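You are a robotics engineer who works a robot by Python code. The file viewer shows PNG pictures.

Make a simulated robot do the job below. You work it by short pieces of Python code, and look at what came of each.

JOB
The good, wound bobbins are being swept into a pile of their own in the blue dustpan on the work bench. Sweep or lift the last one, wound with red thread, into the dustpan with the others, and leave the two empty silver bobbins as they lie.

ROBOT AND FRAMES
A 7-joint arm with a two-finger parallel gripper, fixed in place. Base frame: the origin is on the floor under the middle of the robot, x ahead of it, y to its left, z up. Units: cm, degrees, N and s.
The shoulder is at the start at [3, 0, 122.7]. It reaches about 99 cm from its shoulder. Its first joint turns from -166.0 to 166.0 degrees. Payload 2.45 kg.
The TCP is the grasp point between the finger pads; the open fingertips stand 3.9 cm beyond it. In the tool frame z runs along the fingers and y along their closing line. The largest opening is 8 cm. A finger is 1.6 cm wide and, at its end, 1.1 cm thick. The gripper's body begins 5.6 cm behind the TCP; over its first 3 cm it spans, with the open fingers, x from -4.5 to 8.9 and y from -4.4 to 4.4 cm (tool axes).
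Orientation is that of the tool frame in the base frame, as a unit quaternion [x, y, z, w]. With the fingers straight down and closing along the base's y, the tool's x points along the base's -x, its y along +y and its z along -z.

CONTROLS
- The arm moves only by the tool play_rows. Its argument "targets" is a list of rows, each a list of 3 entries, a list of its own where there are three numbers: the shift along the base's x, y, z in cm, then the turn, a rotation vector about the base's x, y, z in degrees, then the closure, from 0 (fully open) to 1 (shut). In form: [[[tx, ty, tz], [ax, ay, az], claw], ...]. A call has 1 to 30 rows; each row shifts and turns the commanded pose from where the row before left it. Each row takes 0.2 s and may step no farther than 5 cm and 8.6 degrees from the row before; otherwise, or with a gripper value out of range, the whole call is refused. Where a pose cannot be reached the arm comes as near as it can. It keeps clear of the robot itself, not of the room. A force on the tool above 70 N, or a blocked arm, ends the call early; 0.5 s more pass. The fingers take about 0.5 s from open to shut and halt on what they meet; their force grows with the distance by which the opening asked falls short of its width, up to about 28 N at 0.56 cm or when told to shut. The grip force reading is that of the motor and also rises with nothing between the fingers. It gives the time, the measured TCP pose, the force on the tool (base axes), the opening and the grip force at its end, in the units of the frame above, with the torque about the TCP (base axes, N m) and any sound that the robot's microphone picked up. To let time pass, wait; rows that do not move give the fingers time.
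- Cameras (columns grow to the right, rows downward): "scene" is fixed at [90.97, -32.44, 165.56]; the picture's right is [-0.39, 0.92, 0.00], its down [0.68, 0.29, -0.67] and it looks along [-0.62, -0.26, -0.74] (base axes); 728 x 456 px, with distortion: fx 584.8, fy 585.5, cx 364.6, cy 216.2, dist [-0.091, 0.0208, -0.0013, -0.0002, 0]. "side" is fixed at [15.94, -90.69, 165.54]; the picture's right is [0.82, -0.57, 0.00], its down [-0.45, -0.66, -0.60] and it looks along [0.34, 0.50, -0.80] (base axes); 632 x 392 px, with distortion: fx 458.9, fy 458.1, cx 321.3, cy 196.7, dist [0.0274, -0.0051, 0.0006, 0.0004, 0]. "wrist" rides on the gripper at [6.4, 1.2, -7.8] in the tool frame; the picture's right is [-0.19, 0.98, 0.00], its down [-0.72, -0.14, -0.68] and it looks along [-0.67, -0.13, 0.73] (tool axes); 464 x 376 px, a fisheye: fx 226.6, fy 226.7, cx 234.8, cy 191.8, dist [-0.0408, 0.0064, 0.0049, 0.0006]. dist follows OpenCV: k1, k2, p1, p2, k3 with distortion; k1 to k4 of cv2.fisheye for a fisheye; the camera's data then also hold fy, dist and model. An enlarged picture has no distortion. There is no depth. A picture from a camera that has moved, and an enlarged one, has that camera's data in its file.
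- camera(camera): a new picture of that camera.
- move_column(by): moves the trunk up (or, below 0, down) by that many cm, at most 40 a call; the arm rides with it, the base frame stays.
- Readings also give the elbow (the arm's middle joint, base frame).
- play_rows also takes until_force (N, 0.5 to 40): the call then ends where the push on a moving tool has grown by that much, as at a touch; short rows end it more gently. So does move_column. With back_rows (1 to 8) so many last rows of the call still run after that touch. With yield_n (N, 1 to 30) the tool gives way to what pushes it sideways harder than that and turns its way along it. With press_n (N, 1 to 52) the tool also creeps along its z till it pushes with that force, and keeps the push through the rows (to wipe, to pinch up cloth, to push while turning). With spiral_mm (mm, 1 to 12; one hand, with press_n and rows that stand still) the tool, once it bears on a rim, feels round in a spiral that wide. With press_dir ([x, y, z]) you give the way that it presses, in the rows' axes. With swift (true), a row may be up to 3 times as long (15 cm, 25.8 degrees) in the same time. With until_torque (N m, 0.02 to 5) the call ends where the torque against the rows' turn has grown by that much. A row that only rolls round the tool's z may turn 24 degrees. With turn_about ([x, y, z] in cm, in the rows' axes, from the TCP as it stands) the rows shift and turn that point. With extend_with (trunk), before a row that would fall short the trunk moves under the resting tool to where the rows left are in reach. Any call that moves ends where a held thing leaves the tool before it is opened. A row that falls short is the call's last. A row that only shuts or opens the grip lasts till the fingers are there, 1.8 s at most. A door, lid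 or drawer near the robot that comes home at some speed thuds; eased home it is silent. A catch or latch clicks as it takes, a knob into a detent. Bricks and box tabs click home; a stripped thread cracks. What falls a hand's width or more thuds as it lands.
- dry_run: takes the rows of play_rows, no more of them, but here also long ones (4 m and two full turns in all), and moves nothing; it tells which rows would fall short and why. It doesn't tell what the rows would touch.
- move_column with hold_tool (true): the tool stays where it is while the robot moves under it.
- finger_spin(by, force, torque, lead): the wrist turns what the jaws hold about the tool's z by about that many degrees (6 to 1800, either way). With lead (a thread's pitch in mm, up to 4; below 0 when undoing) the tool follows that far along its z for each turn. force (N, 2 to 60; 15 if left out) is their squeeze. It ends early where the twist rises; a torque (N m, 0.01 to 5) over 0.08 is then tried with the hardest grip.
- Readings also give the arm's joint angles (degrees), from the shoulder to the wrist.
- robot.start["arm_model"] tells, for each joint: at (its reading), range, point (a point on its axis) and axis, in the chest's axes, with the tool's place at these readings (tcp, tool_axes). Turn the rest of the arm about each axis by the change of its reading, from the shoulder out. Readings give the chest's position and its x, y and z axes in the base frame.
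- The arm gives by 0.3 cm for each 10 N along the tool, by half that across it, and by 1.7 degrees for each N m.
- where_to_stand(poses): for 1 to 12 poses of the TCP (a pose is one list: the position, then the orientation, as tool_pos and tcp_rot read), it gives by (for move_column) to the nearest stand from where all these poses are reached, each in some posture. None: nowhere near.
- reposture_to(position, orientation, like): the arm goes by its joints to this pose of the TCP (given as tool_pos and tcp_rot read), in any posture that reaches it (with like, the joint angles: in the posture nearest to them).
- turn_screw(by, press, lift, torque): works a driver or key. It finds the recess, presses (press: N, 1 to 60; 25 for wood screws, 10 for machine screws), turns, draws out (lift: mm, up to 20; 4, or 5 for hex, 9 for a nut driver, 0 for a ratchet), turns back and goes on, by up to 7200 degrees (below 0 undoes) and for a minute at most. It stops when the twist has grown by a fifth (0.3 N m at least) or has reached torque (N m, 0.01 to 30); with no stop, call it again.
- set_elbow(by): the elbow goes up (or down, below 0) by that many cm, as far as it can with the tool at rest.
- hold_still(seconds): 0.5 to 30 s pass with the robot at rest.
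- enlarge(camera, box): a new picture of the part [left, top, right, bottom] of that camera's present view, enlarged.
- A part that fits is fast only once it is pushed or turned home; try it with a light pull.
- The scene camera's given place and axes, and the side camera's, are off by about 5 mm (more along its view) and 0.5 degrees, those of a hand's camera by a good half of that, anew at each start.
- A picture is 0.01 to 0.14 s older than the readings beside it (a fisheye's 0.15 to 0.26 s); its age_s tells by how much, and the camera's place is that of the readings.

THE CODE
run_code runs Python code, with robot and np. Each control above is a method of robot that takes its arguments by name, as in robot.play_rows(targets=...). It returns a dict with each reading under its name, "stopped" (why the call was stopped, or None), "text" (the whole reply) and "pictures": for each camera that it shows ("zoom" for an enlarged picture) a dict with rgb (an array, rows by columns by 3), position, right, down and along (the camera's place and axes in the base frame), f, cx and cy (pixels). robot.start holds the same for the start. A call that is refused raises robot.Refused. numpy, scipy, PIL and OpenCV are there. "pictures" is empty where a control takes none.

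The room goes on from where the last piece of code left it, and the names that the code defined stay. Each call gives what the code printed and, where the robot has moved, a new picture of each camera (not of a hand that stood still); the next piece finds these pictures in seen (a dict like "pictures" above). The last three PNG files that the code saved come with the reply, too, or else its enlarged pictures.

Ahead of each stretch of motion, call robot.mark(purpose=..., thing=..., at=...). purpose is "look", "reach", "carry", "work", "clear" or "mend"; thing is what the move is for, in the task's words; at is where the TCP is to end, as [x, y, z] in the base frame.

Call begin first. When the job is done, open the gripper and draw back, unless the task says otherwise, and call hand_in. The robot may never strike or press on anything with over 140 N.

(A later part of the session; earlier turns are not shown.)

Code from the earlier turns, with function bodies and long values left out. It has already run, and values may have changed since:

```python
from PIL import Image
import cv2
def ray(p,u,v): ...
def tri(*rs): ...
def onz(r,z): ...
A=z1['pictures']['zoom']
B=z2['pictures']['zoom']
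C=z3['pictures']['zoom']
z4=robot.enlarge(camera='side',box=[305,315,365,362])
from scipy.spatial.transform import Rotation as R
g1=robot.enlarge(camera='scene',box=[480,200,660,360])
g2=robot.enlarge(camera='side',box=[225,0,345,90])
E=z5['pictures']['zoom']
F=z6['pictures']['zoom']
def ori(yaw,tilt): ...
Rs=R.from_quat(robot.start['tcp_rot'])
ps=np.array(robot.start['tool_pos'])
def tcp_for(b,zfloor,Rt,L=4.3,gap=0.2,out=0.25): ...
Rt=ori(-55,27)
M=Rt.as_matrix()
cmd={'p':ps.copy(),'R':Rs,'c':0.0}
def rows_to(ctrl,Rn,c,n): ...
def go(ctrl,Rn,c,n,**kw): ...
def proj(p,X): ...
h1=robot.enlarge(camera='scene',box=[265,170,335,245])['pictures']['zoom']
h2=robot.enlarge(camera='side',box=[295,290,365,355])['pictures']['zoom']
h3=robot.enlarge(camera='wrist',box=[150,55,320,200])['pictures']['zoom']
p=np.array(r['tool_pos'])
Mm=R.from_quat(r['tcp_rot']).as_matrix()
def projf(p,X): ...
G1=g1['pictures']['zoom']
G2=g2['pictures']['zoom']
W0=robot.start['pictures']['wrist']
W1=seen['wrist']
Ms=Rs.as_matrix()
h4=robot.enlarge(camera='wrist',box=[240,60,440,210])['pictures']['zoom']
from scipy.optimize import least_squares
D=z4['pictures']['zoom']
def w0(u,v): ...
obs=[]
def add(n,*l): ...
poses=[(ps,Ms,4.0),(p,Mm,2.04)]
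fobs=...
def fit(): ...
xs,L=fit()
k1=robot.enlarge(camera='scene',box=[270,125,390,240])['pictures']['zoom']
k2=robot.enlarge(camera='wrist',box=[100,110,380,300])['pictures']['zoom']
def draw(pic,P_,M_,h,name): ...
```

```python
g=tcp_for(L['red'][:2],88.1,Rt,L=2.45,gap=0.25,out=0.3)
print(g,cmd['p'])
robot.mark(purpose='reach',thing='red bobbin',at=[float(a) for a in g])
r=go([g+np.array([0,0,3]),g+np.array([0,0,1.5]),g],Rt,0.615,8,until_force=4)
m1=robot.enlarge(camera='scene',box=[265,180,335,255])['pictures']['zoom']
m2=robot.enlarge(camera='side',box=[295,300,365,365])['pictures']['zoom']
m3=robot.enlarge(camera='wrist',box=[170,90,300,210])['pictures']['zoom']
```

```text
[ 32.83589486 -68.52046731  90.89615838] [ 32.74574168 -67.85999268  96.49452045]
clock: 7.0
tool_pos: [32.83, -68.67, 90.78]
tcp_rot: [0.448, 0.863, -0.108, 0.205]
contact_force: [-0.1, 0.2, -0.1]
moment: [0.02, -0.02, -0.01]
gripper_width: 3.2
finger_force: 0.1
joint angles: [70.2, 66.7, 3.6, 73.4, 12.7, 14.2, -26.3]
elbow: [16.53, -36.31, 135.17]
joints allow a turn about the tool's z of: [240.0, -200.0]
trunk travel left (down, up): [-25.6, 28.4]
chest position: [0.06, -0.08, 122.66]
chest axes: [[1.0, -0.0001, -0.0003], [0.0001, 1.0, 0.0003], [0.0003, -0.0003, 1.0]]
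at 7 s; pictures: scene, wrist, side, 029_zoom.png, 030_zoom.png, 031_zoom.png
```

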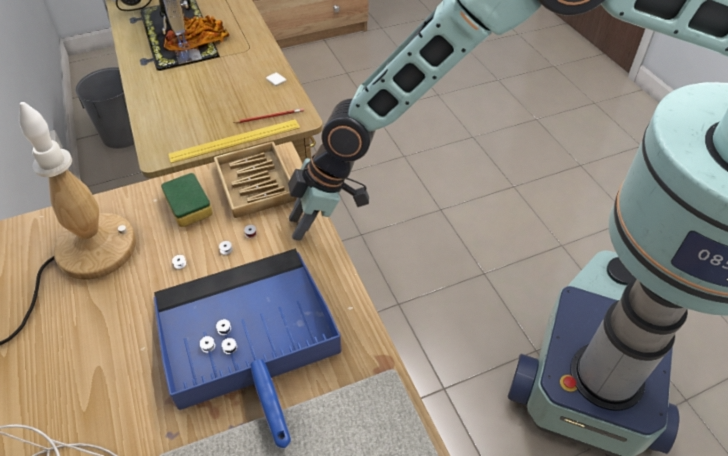

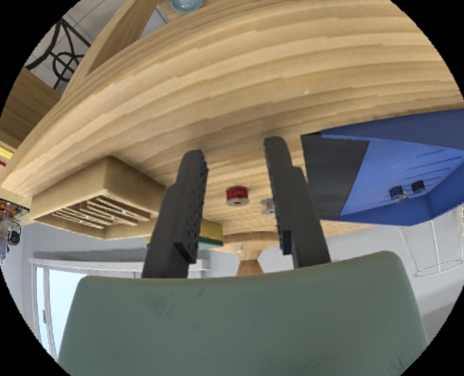

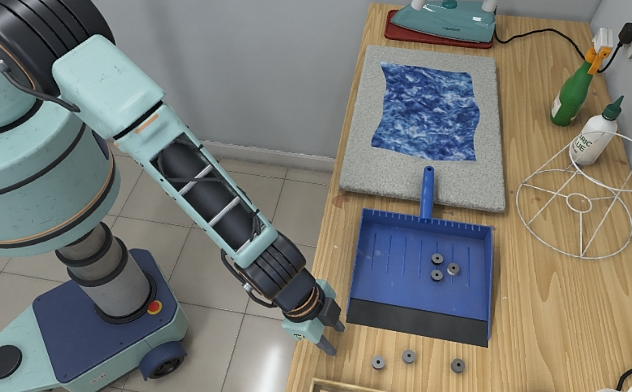

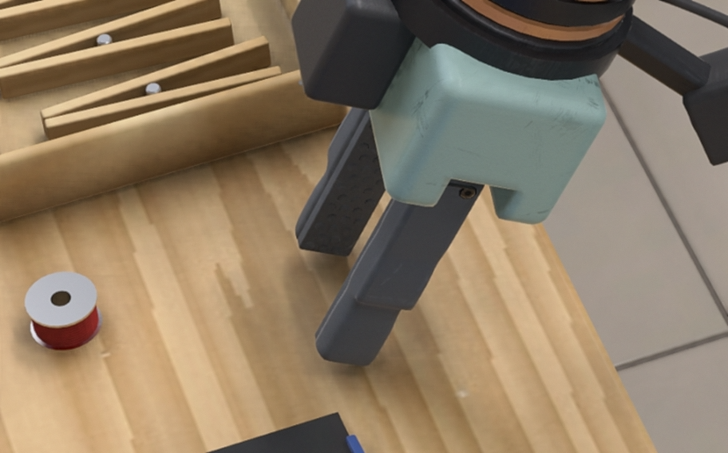

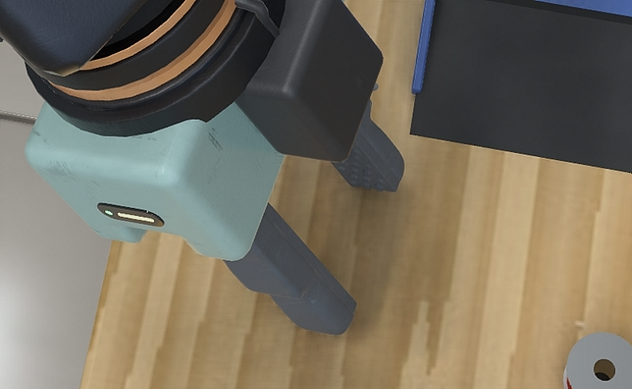

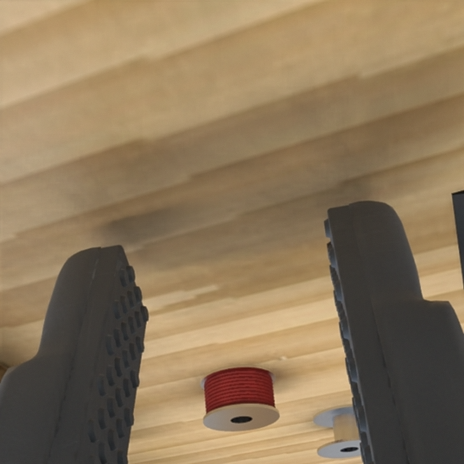

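```python
n1=robot.enlarge(camera='scene',box=[140,190,360,380])['pictures']['zoom']
n2=robot.enlarge(camera='scene',box=[205,205,315,270])['pictures']['zoom']
n3=robot.enlarge(camera='side',box=[355,325,475,392])['pictures']['zoom']
for n in('s1','s2'):
    for pic,cam in((n2,0),(n3,1)):
        o=[q for q in obs if q[0]==n and q[1]==cam][0]
        print(n,cam,proj(pic,onz(ray(o[2],*o[3]),89.3)))
```

```text
s1 0 [135.51315362 279.64100694]
s1 1 [283.44119089 190.20898357]
s2 0 [-177.71941389  373.39476451]
s2 1 [544.54771813 232.02553603]
at 7 s; pictures: 033_zoom.png, 034_zoom.png, 035_zoom.png
```

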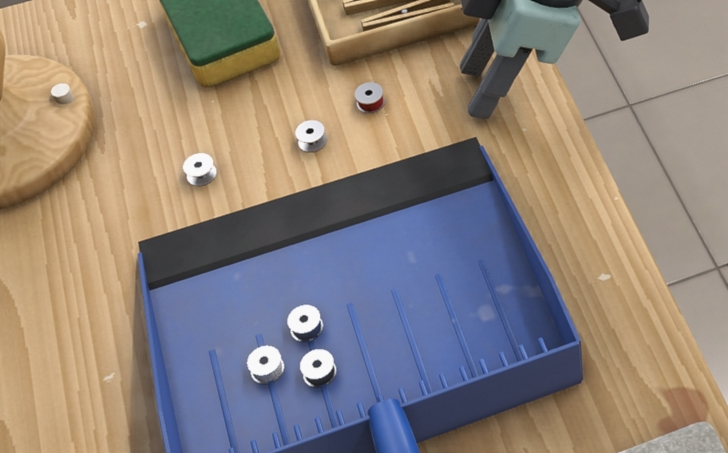

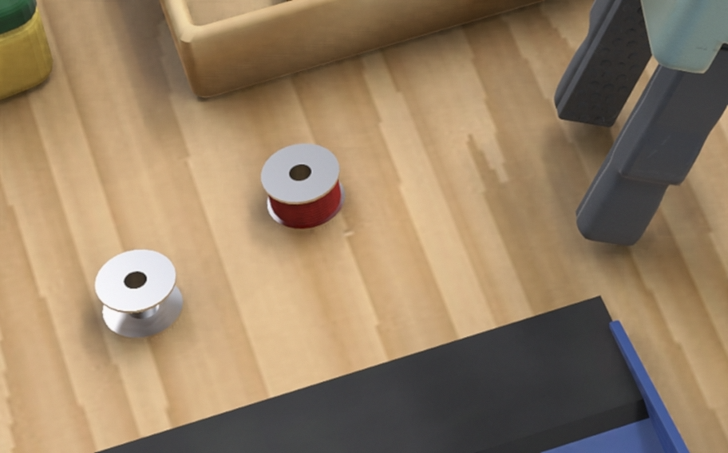

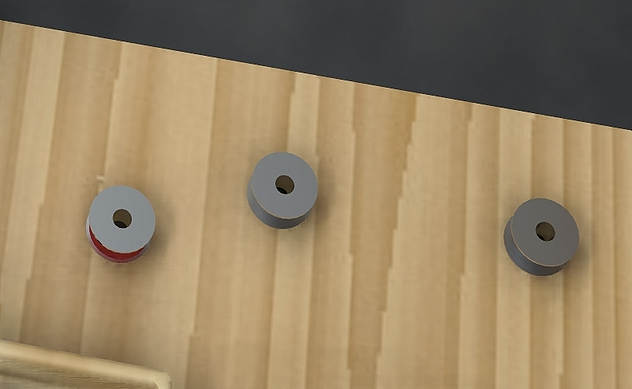

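```python
obs[:]=[o for o in obs if not(o[0]=='s1' and o[1]<2)]
add('s1',(0,n2,(135.5,280),1.5),(1,n3,(285,185),1.5),(2,m3,(349,450),2))
add('red2',(0,n2,(300,172.5),1.5),(1,n3,(121.5,218),1.5),(2,m3,(241,419.5),1.5))
p2=np.array(r['tool_pos']);M2=R.from_quat(r['tcp_rot']).as_matrix()
poses.append((p2,M2,1.6))
fobs+=[(2,-1,-1,0,m1,(299,248),3),(2,1,-1,0,m1,(348,256),3),(2,-1,1,1,m2,(396,191),3),(2,1,1,1,m2,(352,186),3),(2,1,-1,2,m3,(121,245),3),(2,1,1,2,m3,(328,209),3),(2,-1,-1,2,m3,(146,315),4)]
xs,L=fit()
for sy in(-1,1):
  for sx in(-1,1): print(sx,sy,(p2+M2@np.array([.8*sx,1.6*sy,xs[21]])).round(2))
for n in('red','red2','s1','lipL'):print(n,(M2.T@(L[n]-p2)).round(2))
print('box corner',onz(ray(n2,200,97),88.1),onz(ray(n3,170,375),90.7))
```

```text
cost 29.877681893781013 cams [[-0.16 -0.16  0.47 -0.04  0.31  0.17]
 [ 0.03  0.15  0.02 -0.1  -0.15  0.04]
 [ 0.1  -0.01  0.01  0.44 -0.09 -0.19]] finger [0.74 3.83 2.69 2.15] [0.02 0.09 0.11 0.12]
red [ 33.21 -69.02  89.26] [0.04 0.06 0.11]
s1 [ 41.69 -78.49  89.15] [0.06 0.07 0.11]
s2 [ 47.34 -84.13  89.19] [0.08 0.09 0.13]
blue [ 55.48 -70.29  89.59] [0.09 0.08 0.13]
white [ 58.99 -71.04  89.55] [0.09 0.08 0.14]
black [ 58.06 -67.81  89.45] [0.09 0.08 0.14]
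lipL [ 36.78 -67.72  88.1 ] [0.05 0.06 0.12]
lipR [ 53.86 -84.74  87.98] [0.1  0.1  0.16]
bL [ 51.86 -52.41  92.74] [0.13 0.15 0.23]
bR [ 69.11 -69.67  92.68] [0.18 0.17 0.26]
red2 [ 36.86 -76.4   89.07] [0.05 0.07 0.11]
-1 -1 [ 32.48 -70.97  89.23]
1 -1 [ 31.66 -69.8   88.51]
-1 1 [ 35.1  -69.13  89.22]
1 1 [ 34.28 -67.96  88.5 ]
red [0.23 0.11 1.58]
red2 [-6.94 -1.14  5.42]
s1 [-10.99   1.61   7.37]
lipL [-0.13  3.79  3.06]
box corner [ 35.16 -81.31  88.1 ] [ 35.08 -80.9   90.7 ]
at 7 s; pictures: none, as the robot has not moved
```

```python
def cray(cam,pic,uv):
    o,d=ray(pic,*uv);Q=np.array([pic['right'],pic['down'],pic['along']]).T
    c=xs[cam*6:cam*6+6];return o+Q@c[:3],R.from_rotvec(Q@c[3:],degrees=True).apply(d)
for j,sx,sy,cam,pic,uv,s in fobs:
    P_,M_,h=poses[j];o,d=cray(cam,pic,uv);o=M_.T@(o-P_);d=M_.T@d
    if cam==2: X=o+d*(sx*.74-o[0])/d[0]
    else: X=o+d*(sy*h-o[1])/d[1]
    print(j,cam,sx,sy,X.round(2),o.round(2) if cam==2 else '')
k3=robot.enlarge(camera='wrist',box=[100,110,380,300])['pictures']['zoom']
draw(k3,p2,M2,1.6,'c.png')
```

```text
0 2 1 -1 [ 0.74 -4.11  3.85] [ 6.53  1.31 -7.76]
0 2 -1 -1 [-0.74 -4.1   3.91] [ 6.53  1.31 -7.76]
0 2 1 1 [0.74 4.08 4.  ] [ 6.53  1.31 -7.76]
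0 1 -1 1 [-0.7   4.    3.81] 
0 1 1 1 [0.75 4.   3.8 ] 
0 1 1 -1 [ 0.69 -4.    3.9 ] 
0 0 -1 1 [-0.95  4.    3.57] 
0 0 -1 -1 [ 3.34 -4.    9.53] 
1 0 -1 -1 [-0.7  -2.04  2.66] 
1 0 1 -1 [ 0.78 -2.04  2.65] 
1 1 -1 1 [-0.74  2.04  2.57] 
1 1 1 1 [0.67 2.04 2.61] 
1 2 1 -1 [ 0.74 -2.09  2.74] [ 6.57  1.34 -7.72]
1 2 1 1 [0.74 2.16 2.8 ] [ 6.57  1.34 -7.72]
1 2 -1 -1 [-0.74 -2.09  2.8 ] [ 6.57  1.34 -7.72]
2 0 -1 -1 [-0.84 -1.6   2.22] 
2 0 1 -1 [ 0.69 -1.6   2.21] 
2 1 -1 1 [-0.86  1.6   2.15] 
2 1 1 1 [0.65 1.6  2.28] 
2 2 1 -1 [ 0.74 -1.64  2.04] [ 6.39  1.27 -7.86]
2 2 1 1 [0.74 1.64 2.05] [ 6.39  1.27 -7.86]
2 2 -1 -1 [-0.74 -1.66  2.13] [ 6.39  1.27 -7.86]
at 7 s; pictures: c.png
```

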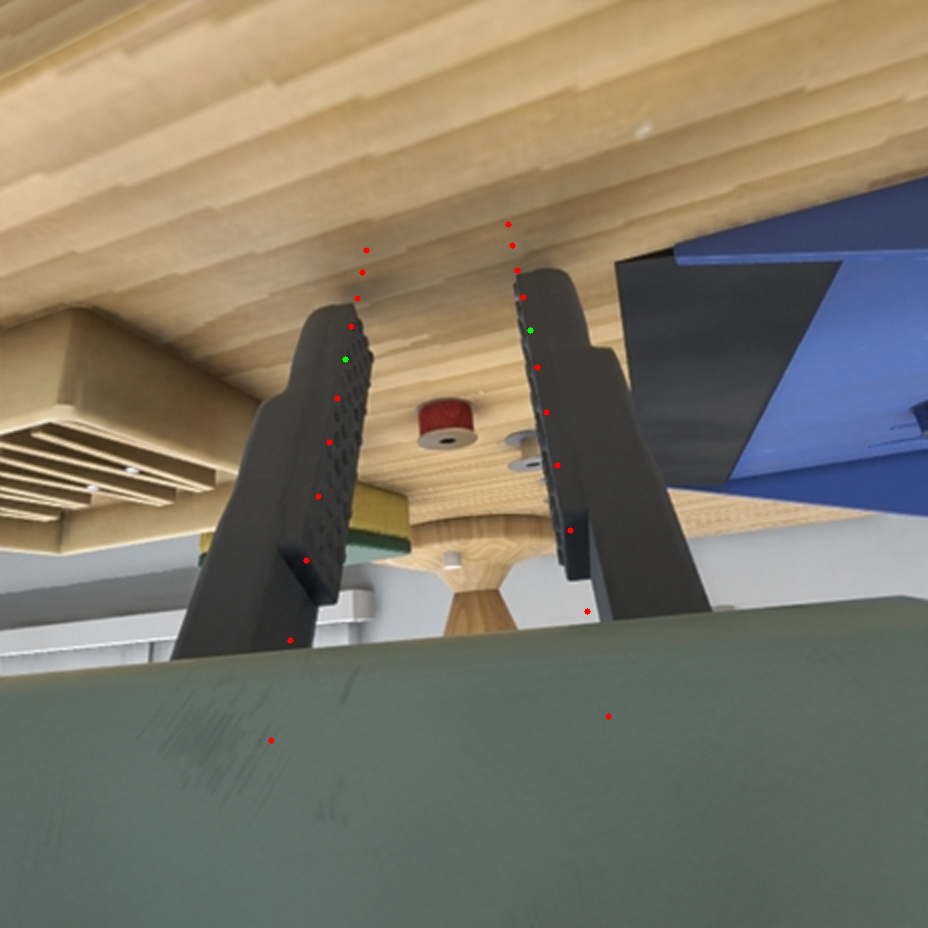

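```python
g=tcp_for(L['red2'][:2],88.05,Rt,L=2.45,gap=0.2,out=0.2)
print(g)
robot.mark(purpose='mend',thing='red bobbin',at=[float(a) for a in g])
r=go([cmd['p']+np.array([0.3,-1,2.8]),g+np.array([-0.8,1.1,2.8]),g],Rt,0.615,9)
q1=robot.enlarge(camera='scene',box=[215,185,285,260])['pictures']['zoom']
q2=robot.enlarge(camera='side',box=[340,322,410,387])['pictures']['zoom']
q3=robot.enlarge(camera='wrist',box=[170,90,300,210])['pictures']['zoom']
```

```text
[ 36.51658977 -75.90733295  90.79615838]
clock: 9.2
tool_pos: [36.51, -76.07, 90.75]
tcp_rot: [0.448, 0.863, -0.11, 0.206]
contact_force: [0.3, -0.3, 0.0]
moment: [-0.02, 0.01, -0.01]
gripper_width: 3.2
finger_force: 0.1
joint angles: [67.3, 79.5, -0.8, 44.0, 12.1, 30.5, -21.4]
elbow: [18.68, -37.5, 126.37]
joints allow a turn about the tool's z of: [210.0, -180.0]
trunk travel left (down, up): [-25.6, 28.4]
chest position: [0.05, -0.07, 122.66]
chest axes: [[1.0, -0.0001, -0.0002], [0.0001, 1.0, 0.0002], [0.0002, -0.0002, 1.0]]
at 9 s; pictures: scene, wrist, side, 038_zoom.png, 039_zoom.png, 040_zoom.png
```

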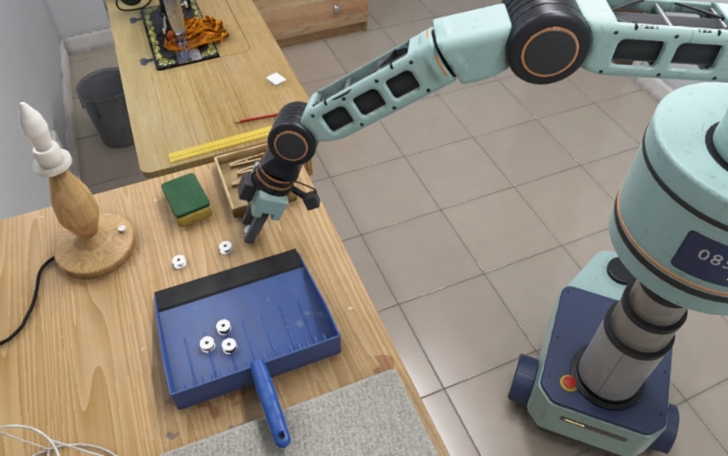

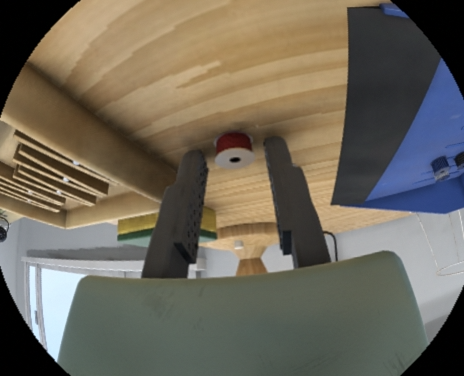

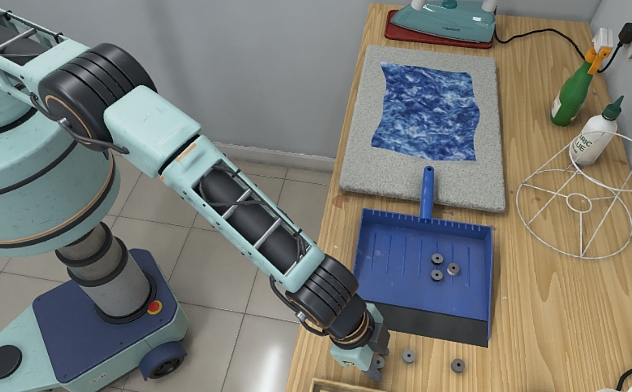

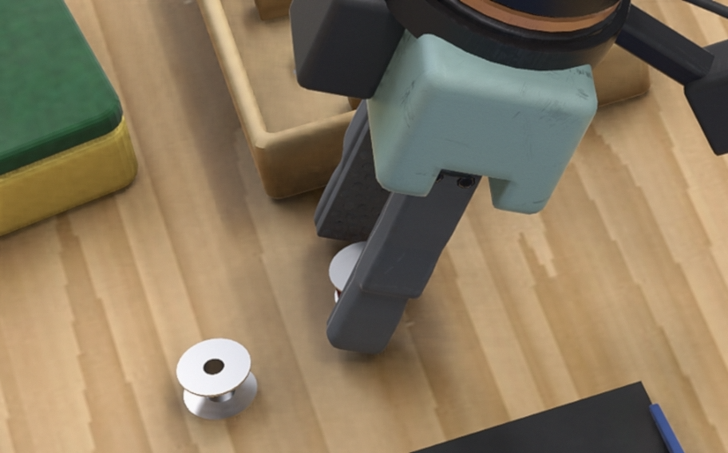

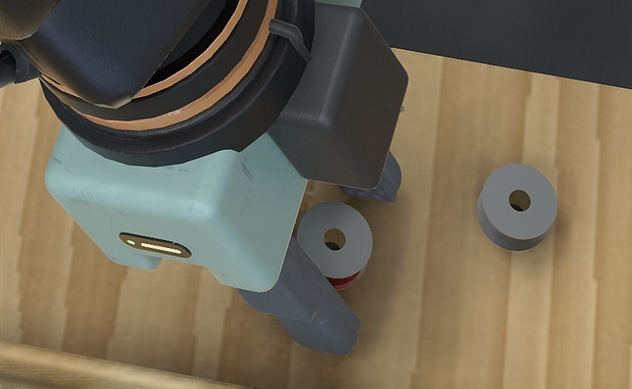

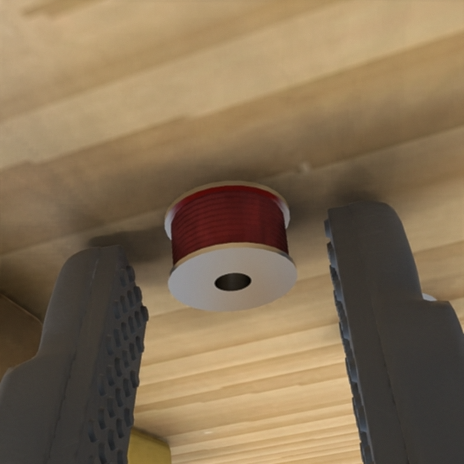

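```python
zt=M[:,2];g2_=g+0.3*zt
robot.mark(purpose='reach',thing='red bobbin',at=[float(a) for a in g2_])
Z=[0,0,0];st=[float(a) for a in 0.1*zt]
r=robot.play_rows(targets=[[Z,Z,.69],[st,Z,.75],[st,Z,.82],[st,Z,.82],[Z,Z,.82]])
cmd.update(p=g2_,c=.82);print(r['text'])
q1=robot.enlarge(camera='scene',box=[215,185,285,260])['pictures']['zoom']
q2=robot.enlarge(camera='side',box=[340,322,410,387])['pictures']['zoom']
q3=robot.enlarge(camera='wrist',box=[170,90,300,210])['pictures']['zoom']
```

```text
clock: 11.0
tool_pos: [36.66, -76.05, 90.55]
tcp_rot: [0.448, 0.863, -0.11, 0.207]
contact_force: [1.1, -0.1, 1.8]
moment: [-0.02, 0.01, -0.01]
gripper_width: 2.04
finger_force: 27.7
joint angles: [67.3, 79.7, -0.7, 43.7, 12.1, 30.5, -21.4]
elbow: [18.75, -37.42, 126.12]
joints allow a turn about the tool's z of: [210.0, -180.0]
trunk travel left (down, up): [-25.6, 28.4]
chest position: [0.05, -0.05, 122.66]
chest axes: [[1.0, 0.0, -0.0002], [0.0, 1.0, 0.0], [0.0002, 0.0, 1.0]]
at 11 s; pictures: scene, wrist, side, 043_zoom.png, 044_zoom.png, 045_zoom.png
```

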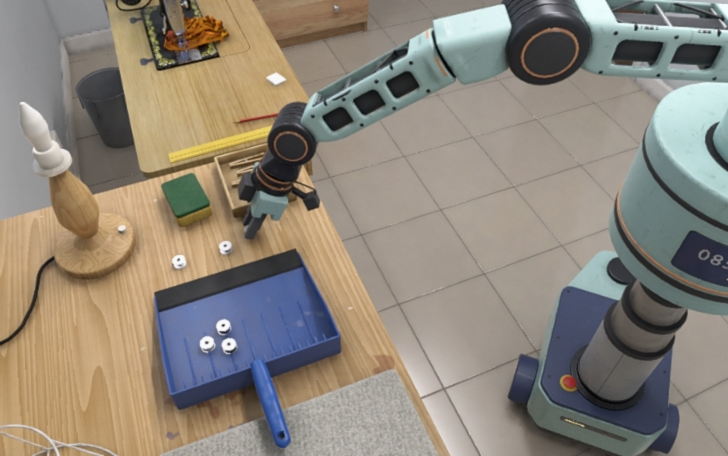

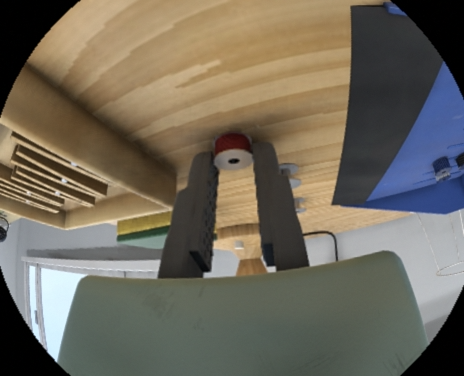

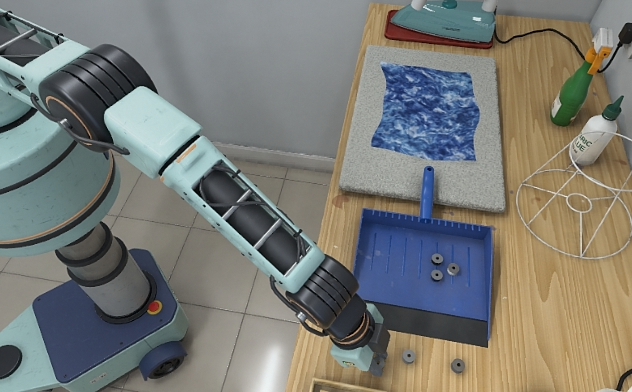

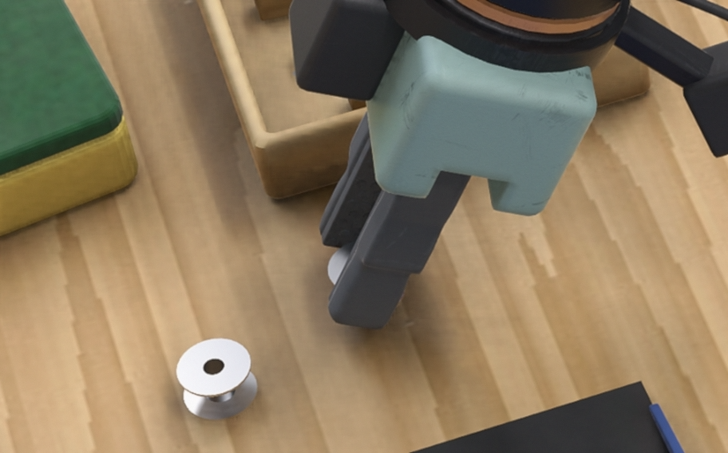

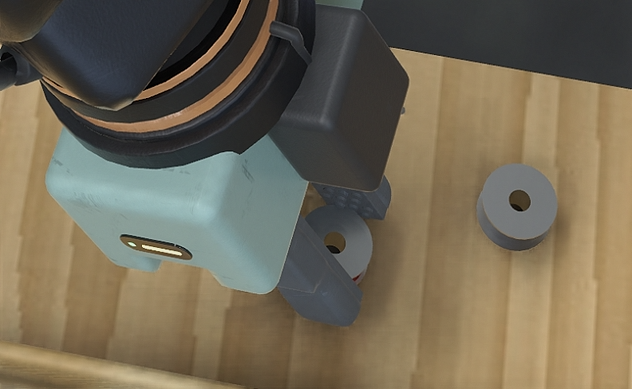

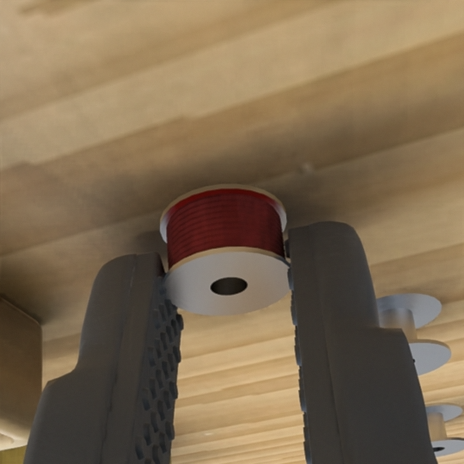

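```python
def tray(cam,pic,uv,P_,M_):
    o,d=cray(cam,pic,uv);return M_.T@(o-P_),M_.T@d
for uv in [(490,235),(537,218)]:
    o,d=tray(0,k1,uv,p,Mm)
    for y in (2.3,2.7):
        X=o+d*(y-o[1])/d[1];print(X.round(2),(M@X).round(2))
tgt=np.array([54.4,-67.45])
pl=g2_+np.array([*(tgt-L['red2'][:2]),0.42]);print(pl)
U=np.array([.7071,-.7071,0]);Wv=np.array([.7071,.7071,0])
for X in ([7.3,2.5,-6.9],[8.9,2.5,-8.6],[8.9,2.5,-5.6],[2.3,4.4,-5.6],[-.8,1.6,2.45],[-.8,2.7,2.45],[-.8,-1.6,2.45],[-.8,-2.7,2.45]):
    Q=pl+M@np.array(X);e=Q-L['lipL'];print(X,round(e@U,1),round(e@Wv,1),round(Q[2],1),[round(np.linalg.norm((Q-L[n])[:2]),2) for n in('blue','black')])
up=pl+np.array([0,0,1.5])
rows=rows_to([g2_+np.array([0,0,7]),up+np.array([-1,-0.5,5]),up],Rt,.82,15)
print(robot.dry_run(targets=rows+[[[0,0,-1.8],Z,.82]])['text'])
print(np.cumsum([q[0] for q in rows],0).round(1))
```

```text
[ 7.24  2.3  -7.29] [-3.71  9.31  3.21]
[ 6.98  2.7  -7.61] [-3.33  9.47  3.61]
[ 8.73  2.3  -8.67] [-4.83 10.91  3.76]
[ 8.46  2.7  -8.98] [-4.45 11.06  4.17]
[ 54.13427675 -67.07050786  90.94885643]
[7.3, 2.5, -6.9] 2.8 16.9 93.8 [np.float64(13.45), np.float64(12.5)]
[8.9, 2.5, -8.6] 0.6 17.2 94.6 [np.float64(15.59), np.float64(14.7)]
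[8.9, 2.5, -5.6] 1.9 17.0 91.9 [np.float64(14.26), np.float64(13.34)]
[2.3, 4.4, -5.6] 8.1 17.9 94.9 [np.float64(9.52), np.float64(7.62)]
[-0.8, 1.6, 2.45] 13.9 14.0 89.1 [np.float64(2.83), np.float64(1.58)]
[-0.8, 2.7, 2.45] 14.1 15.1 89.1 [np.float64(3.79), np.float64(1.04)]
[-0.8, -1.6, 2.45] 13.3 10.8 89.1 [np.float64(1.8), np.float64(4.51)]
[-0.8, -2.7, 2.45] 13.1 9.8 89.1 [np.float64(2.52), np.float64(5.58)]
every row is in reach
[[ 0.   0.   0.3]
 [ 0.1  0.1  1. ]
 [ 0.5  0.3  2. ]
 [ 1.4  0.7  3. ]
 [ 2.8  1.4  4.1]
 [ 4.7  2.4  4.9]
 [ 7.1  3.6  5.3]
 [ 9.7  4.9  5.5]
 [12.1  6.2  5.3]
 [14.2  7.2  4.8]
 [15.8  8.   4.1]
 [16.8  8.6  3.3]
 [17.3  8.8  2.6]
 [17.5  8.9  2.1]
 [17.5  8.9  1.9]]
at 11 s; pictures: scene, wrist, side
```

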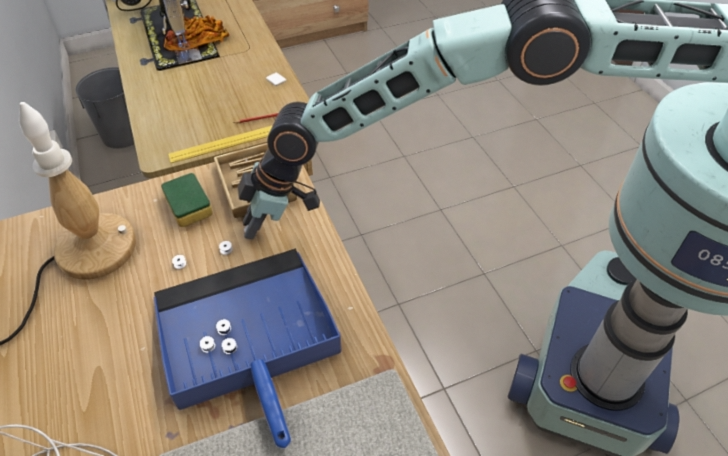

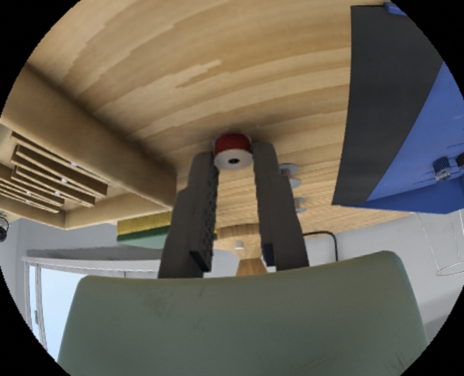

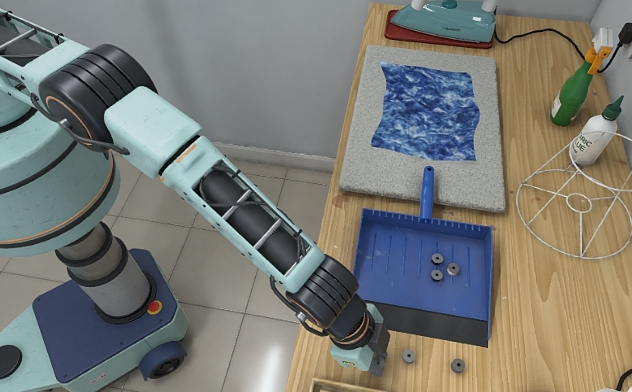

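```python
tgt=np.array([53.55,-67.45])
pl=g2_+np.array([*(tgt-L['red2'][:2]),0.42]);up=pl+np.array([0,0,1.3])
robot.mark(purpose='carry',thing='red bobbin',at=[float(a) for a in pl])
r=go([g2_+np.array([0,0,6]),up+np.array([-1,-0.5,4]),up],Rt,.82,14)
q1=robot.enlarge(camera='scene',box=[190,265,320,365])['pictures']['zoom']
q2=robot.enlarge(camera='side',box=[380,230,470,300])['pictures']['zoom']
q3=robot.enlarge(camera='wrist',box=[170,90,300,210])['pictures']['zoom']
```

```text
clock: 14.5
tool_pos: [53.09, -67.0, 92.2]
tcp_rot: [0.448, 0.863, -0.11, 0.207]
contact_force: [0.8, -0.9, -0.1]
moment: [0.02, 0.03, 0.0]
gripper_width: 2.04
finger_force: 28.5
joint angles: [49.8, 79.1, -8.8, 43.0, 11.4, 31.4, -2.9]
elbow: [28.82, -31.47, 126.75]
joints allow a turn about the tool's z of: [190.0, -190.0]
trunk travel left (down, up): [-25.6, 28.4]
chest position: [0.06, -0.07, 122.66]
chest axes: [[1.0, 0.0, -0.0003], [0.0, 1.0, 0.0002], [0.0003, -0.0002, 1.0]]
at 15 s; pictures: scene, wrist, side, 050_zoom.png, 051_zoom.png, 052_zoom.png
```

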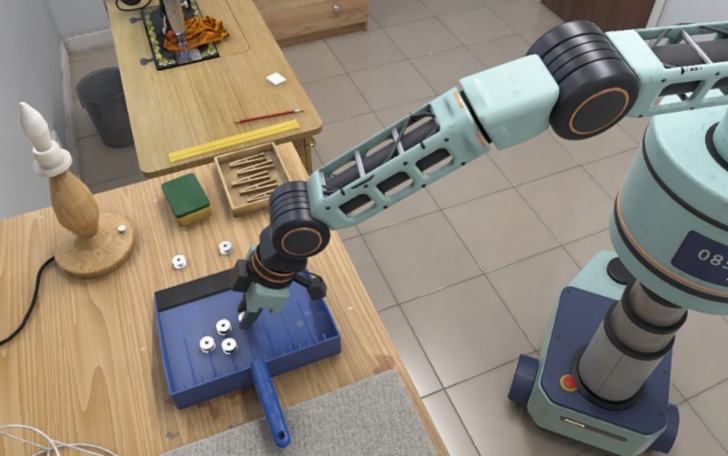

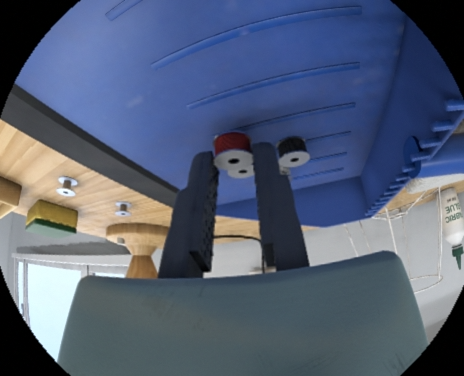

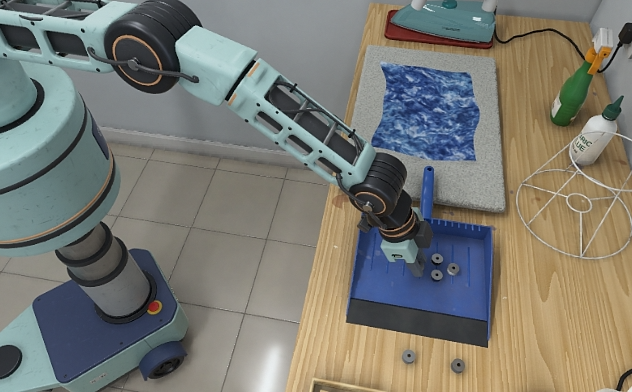

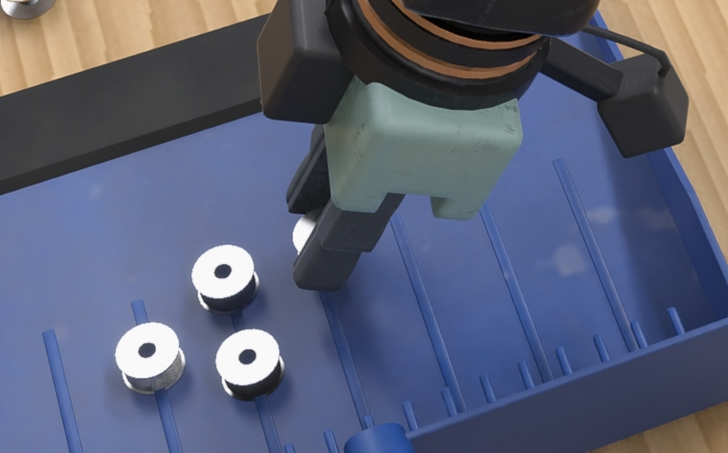

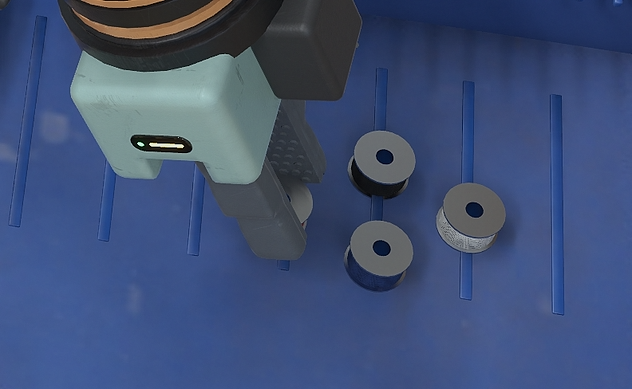

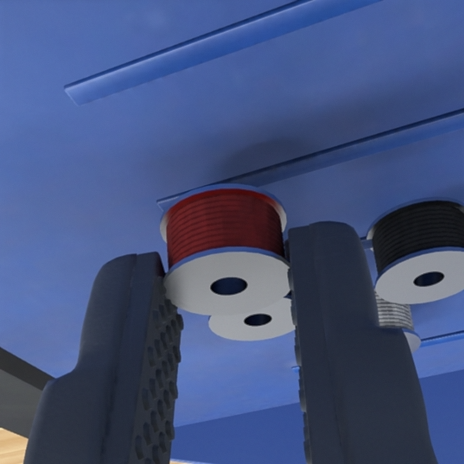

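```python
robot.mark(purpose='carry',thing='red bobbin',at=[float(a) for a in pl])
r=robot.play_rows(targets=[[[0,0,-d],Z,.82] for d in(.35,.35,.25,.15,.1,.1,.08)],until_force=2)
print(r['text'])
q1=robot.enlarge(camera='scene',box=[190,265,320,365])['pictures']['zoom']
q3=robot.enlarge(camera='wrist',box=[170,90,300,210])['pictures']['zoom']
```

```text
clock: 16.5
tool_pos: [53.35, -67.07, 91.04]
tcp_rot: [0.447, 0.863, -0.11, 0.206]
contact_force: [-0.9, 0.8, 0.9]
moment: [-0.02, 0.02, 0.01]
gripper_width: 2.04
finger_force: 28.0
joint angles: [49.8, 80.8, -8.9, 41.1, 11.3, 31.6, -2.5]
elbow: [29.09, -31.27, 125.04]
joints allow a turn about the tool's z of: [190.0, -190.0]
trunk travel left (down, up): [-25.6, 28.4]
chest position: [0.05, -0.06, 122.66]
chest axes: [[1.0, -0.0001, -0.0002], [0.0001, 1.0, 0.0001], [0.0002, -0.0001, 1.0]]
stopped in row 7: the force on the tool changed by as much as was asked; the commanded pose now lies on the row's line, as far along as the tool got
at 17 s; pictures: scene, wrist, side, 055_zoom.png, 056_zoom.png
```

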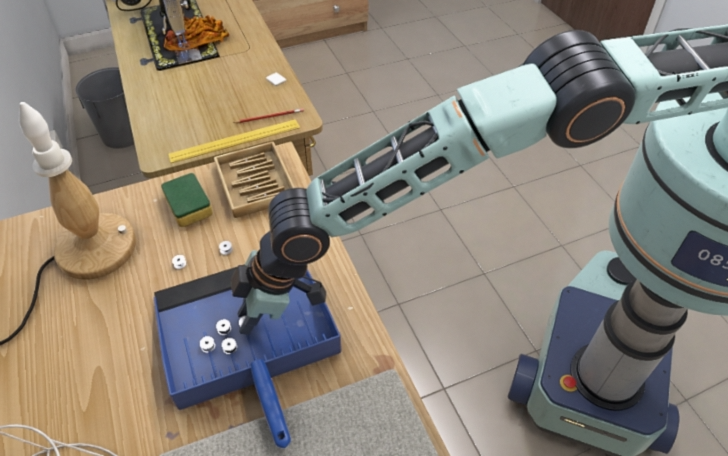

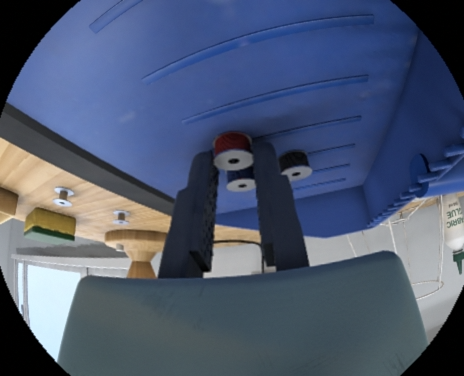

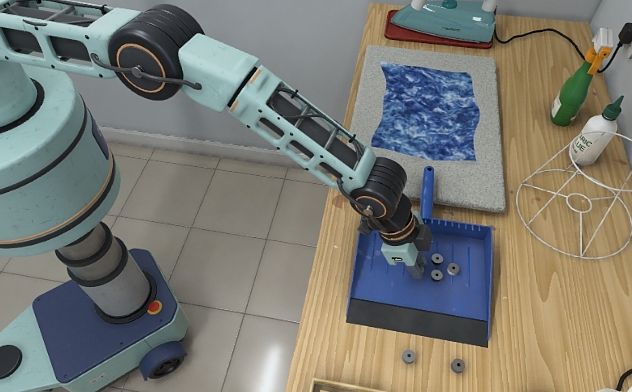

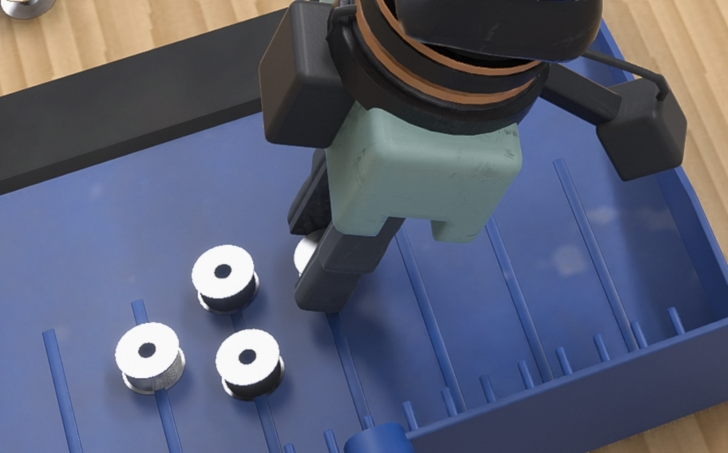

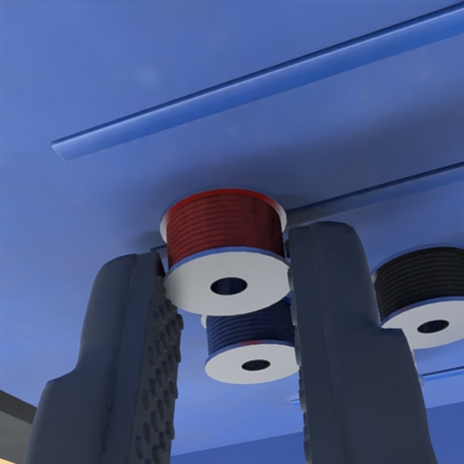

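```python
cmd['p']=np.array(r['tool_pos'])
end=cmd['p']+np.array([-4.5,6.5,15])
robot.mark(purpose='clear',thing='red bobbin',at=[float(a) for a in end])
bk=[float(a) for a in -0.08*zt]
r=robot.play_rows(targets=[[Z,Z,.72],[Z,Z,.64],[bk,Z,.64],[bk,Z,.64]])
print(r['gripper_width'],r['contact_force'],r['stopped'])
cmd.update(p=cmd['p']-0.16*zt,c=.64)
if r['gripper_width']>2.7:
    rows=rows_to([cmd['p']+np.array([-0.5,0.7,7]),end],Rt,.64,11)
    for i,c in zip(range(5,11),(.5,.35,.2,.05,0,0)): rows[i][2]=c
    r=robot.play_rows(targets=rows);print(r['text'])
f1=robot.enlarge(camera='scene',box=[140,190,360,380])
f2=robot.enlarge(camera='side',box=[300,230,510,392])
```

```text
2.87 [1.1, -1.0, 0.6] None
clock: 20.7
tool_pos: [48.77, -60.55, 105.95]
tcp_rot: [0.447, 0.863, -0.11, 0.208]
contact_force: [0.5, 0.3, -0.2]
moment: [-0.03, -0.01, 0.01]
gripper_width: 7.98
finger_force: 0.0
joint angles: [47.8, 52.9, -8.2, 75.5, 10.9, 25.0, -5.1]
elbow: [25.87, -26.11, 144.11]
joints allow a turn about the tool's z of: [210.0, -210.0]
trunk travel left (down, up): [-25.6, 28.4]
chest position: [0.06, -0.06, 122.66]
chest axes: [[1.0, -0.0001, -0.0003], [0.0001, 1.0, 0.0001], [0.0003, -0.0001, 1.0]]
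at 21 s; pictures: scene, wrist, side, 060_zoom.png, 061_zoom.png
```

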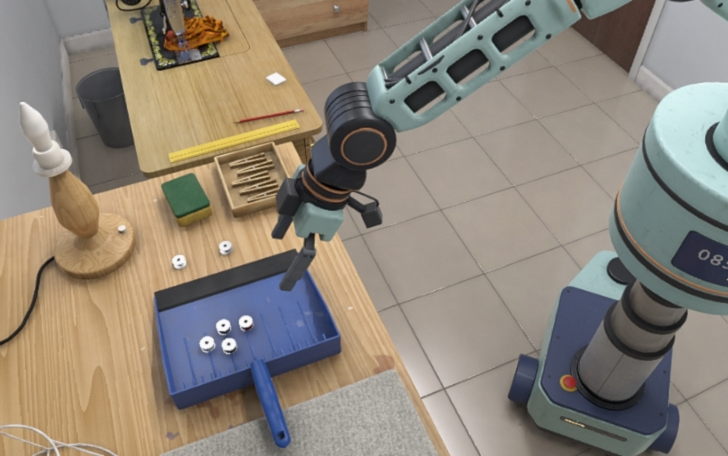

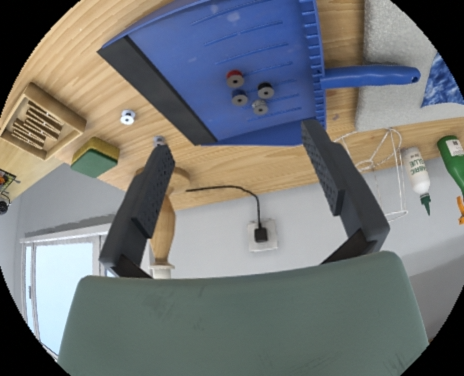

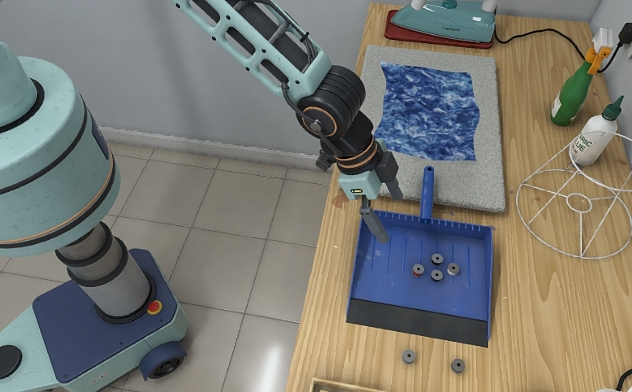

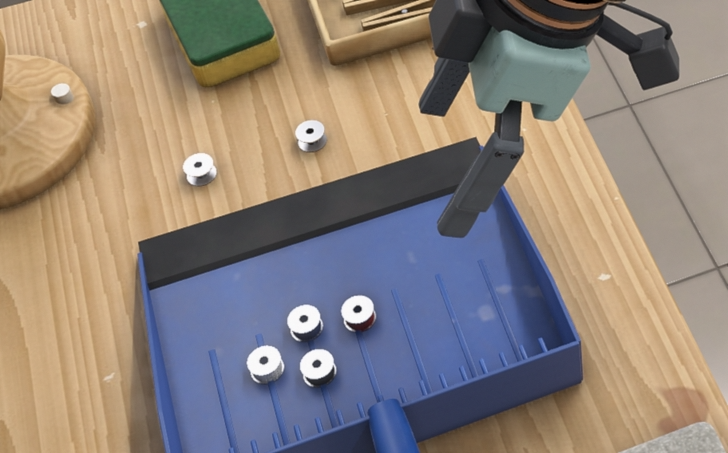

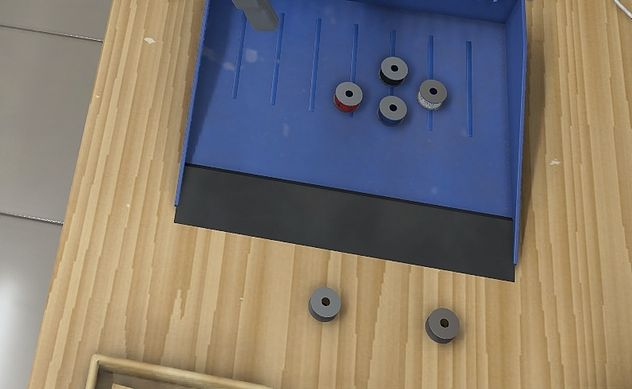

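Request:
hand_in()

```text
Handed in.
```

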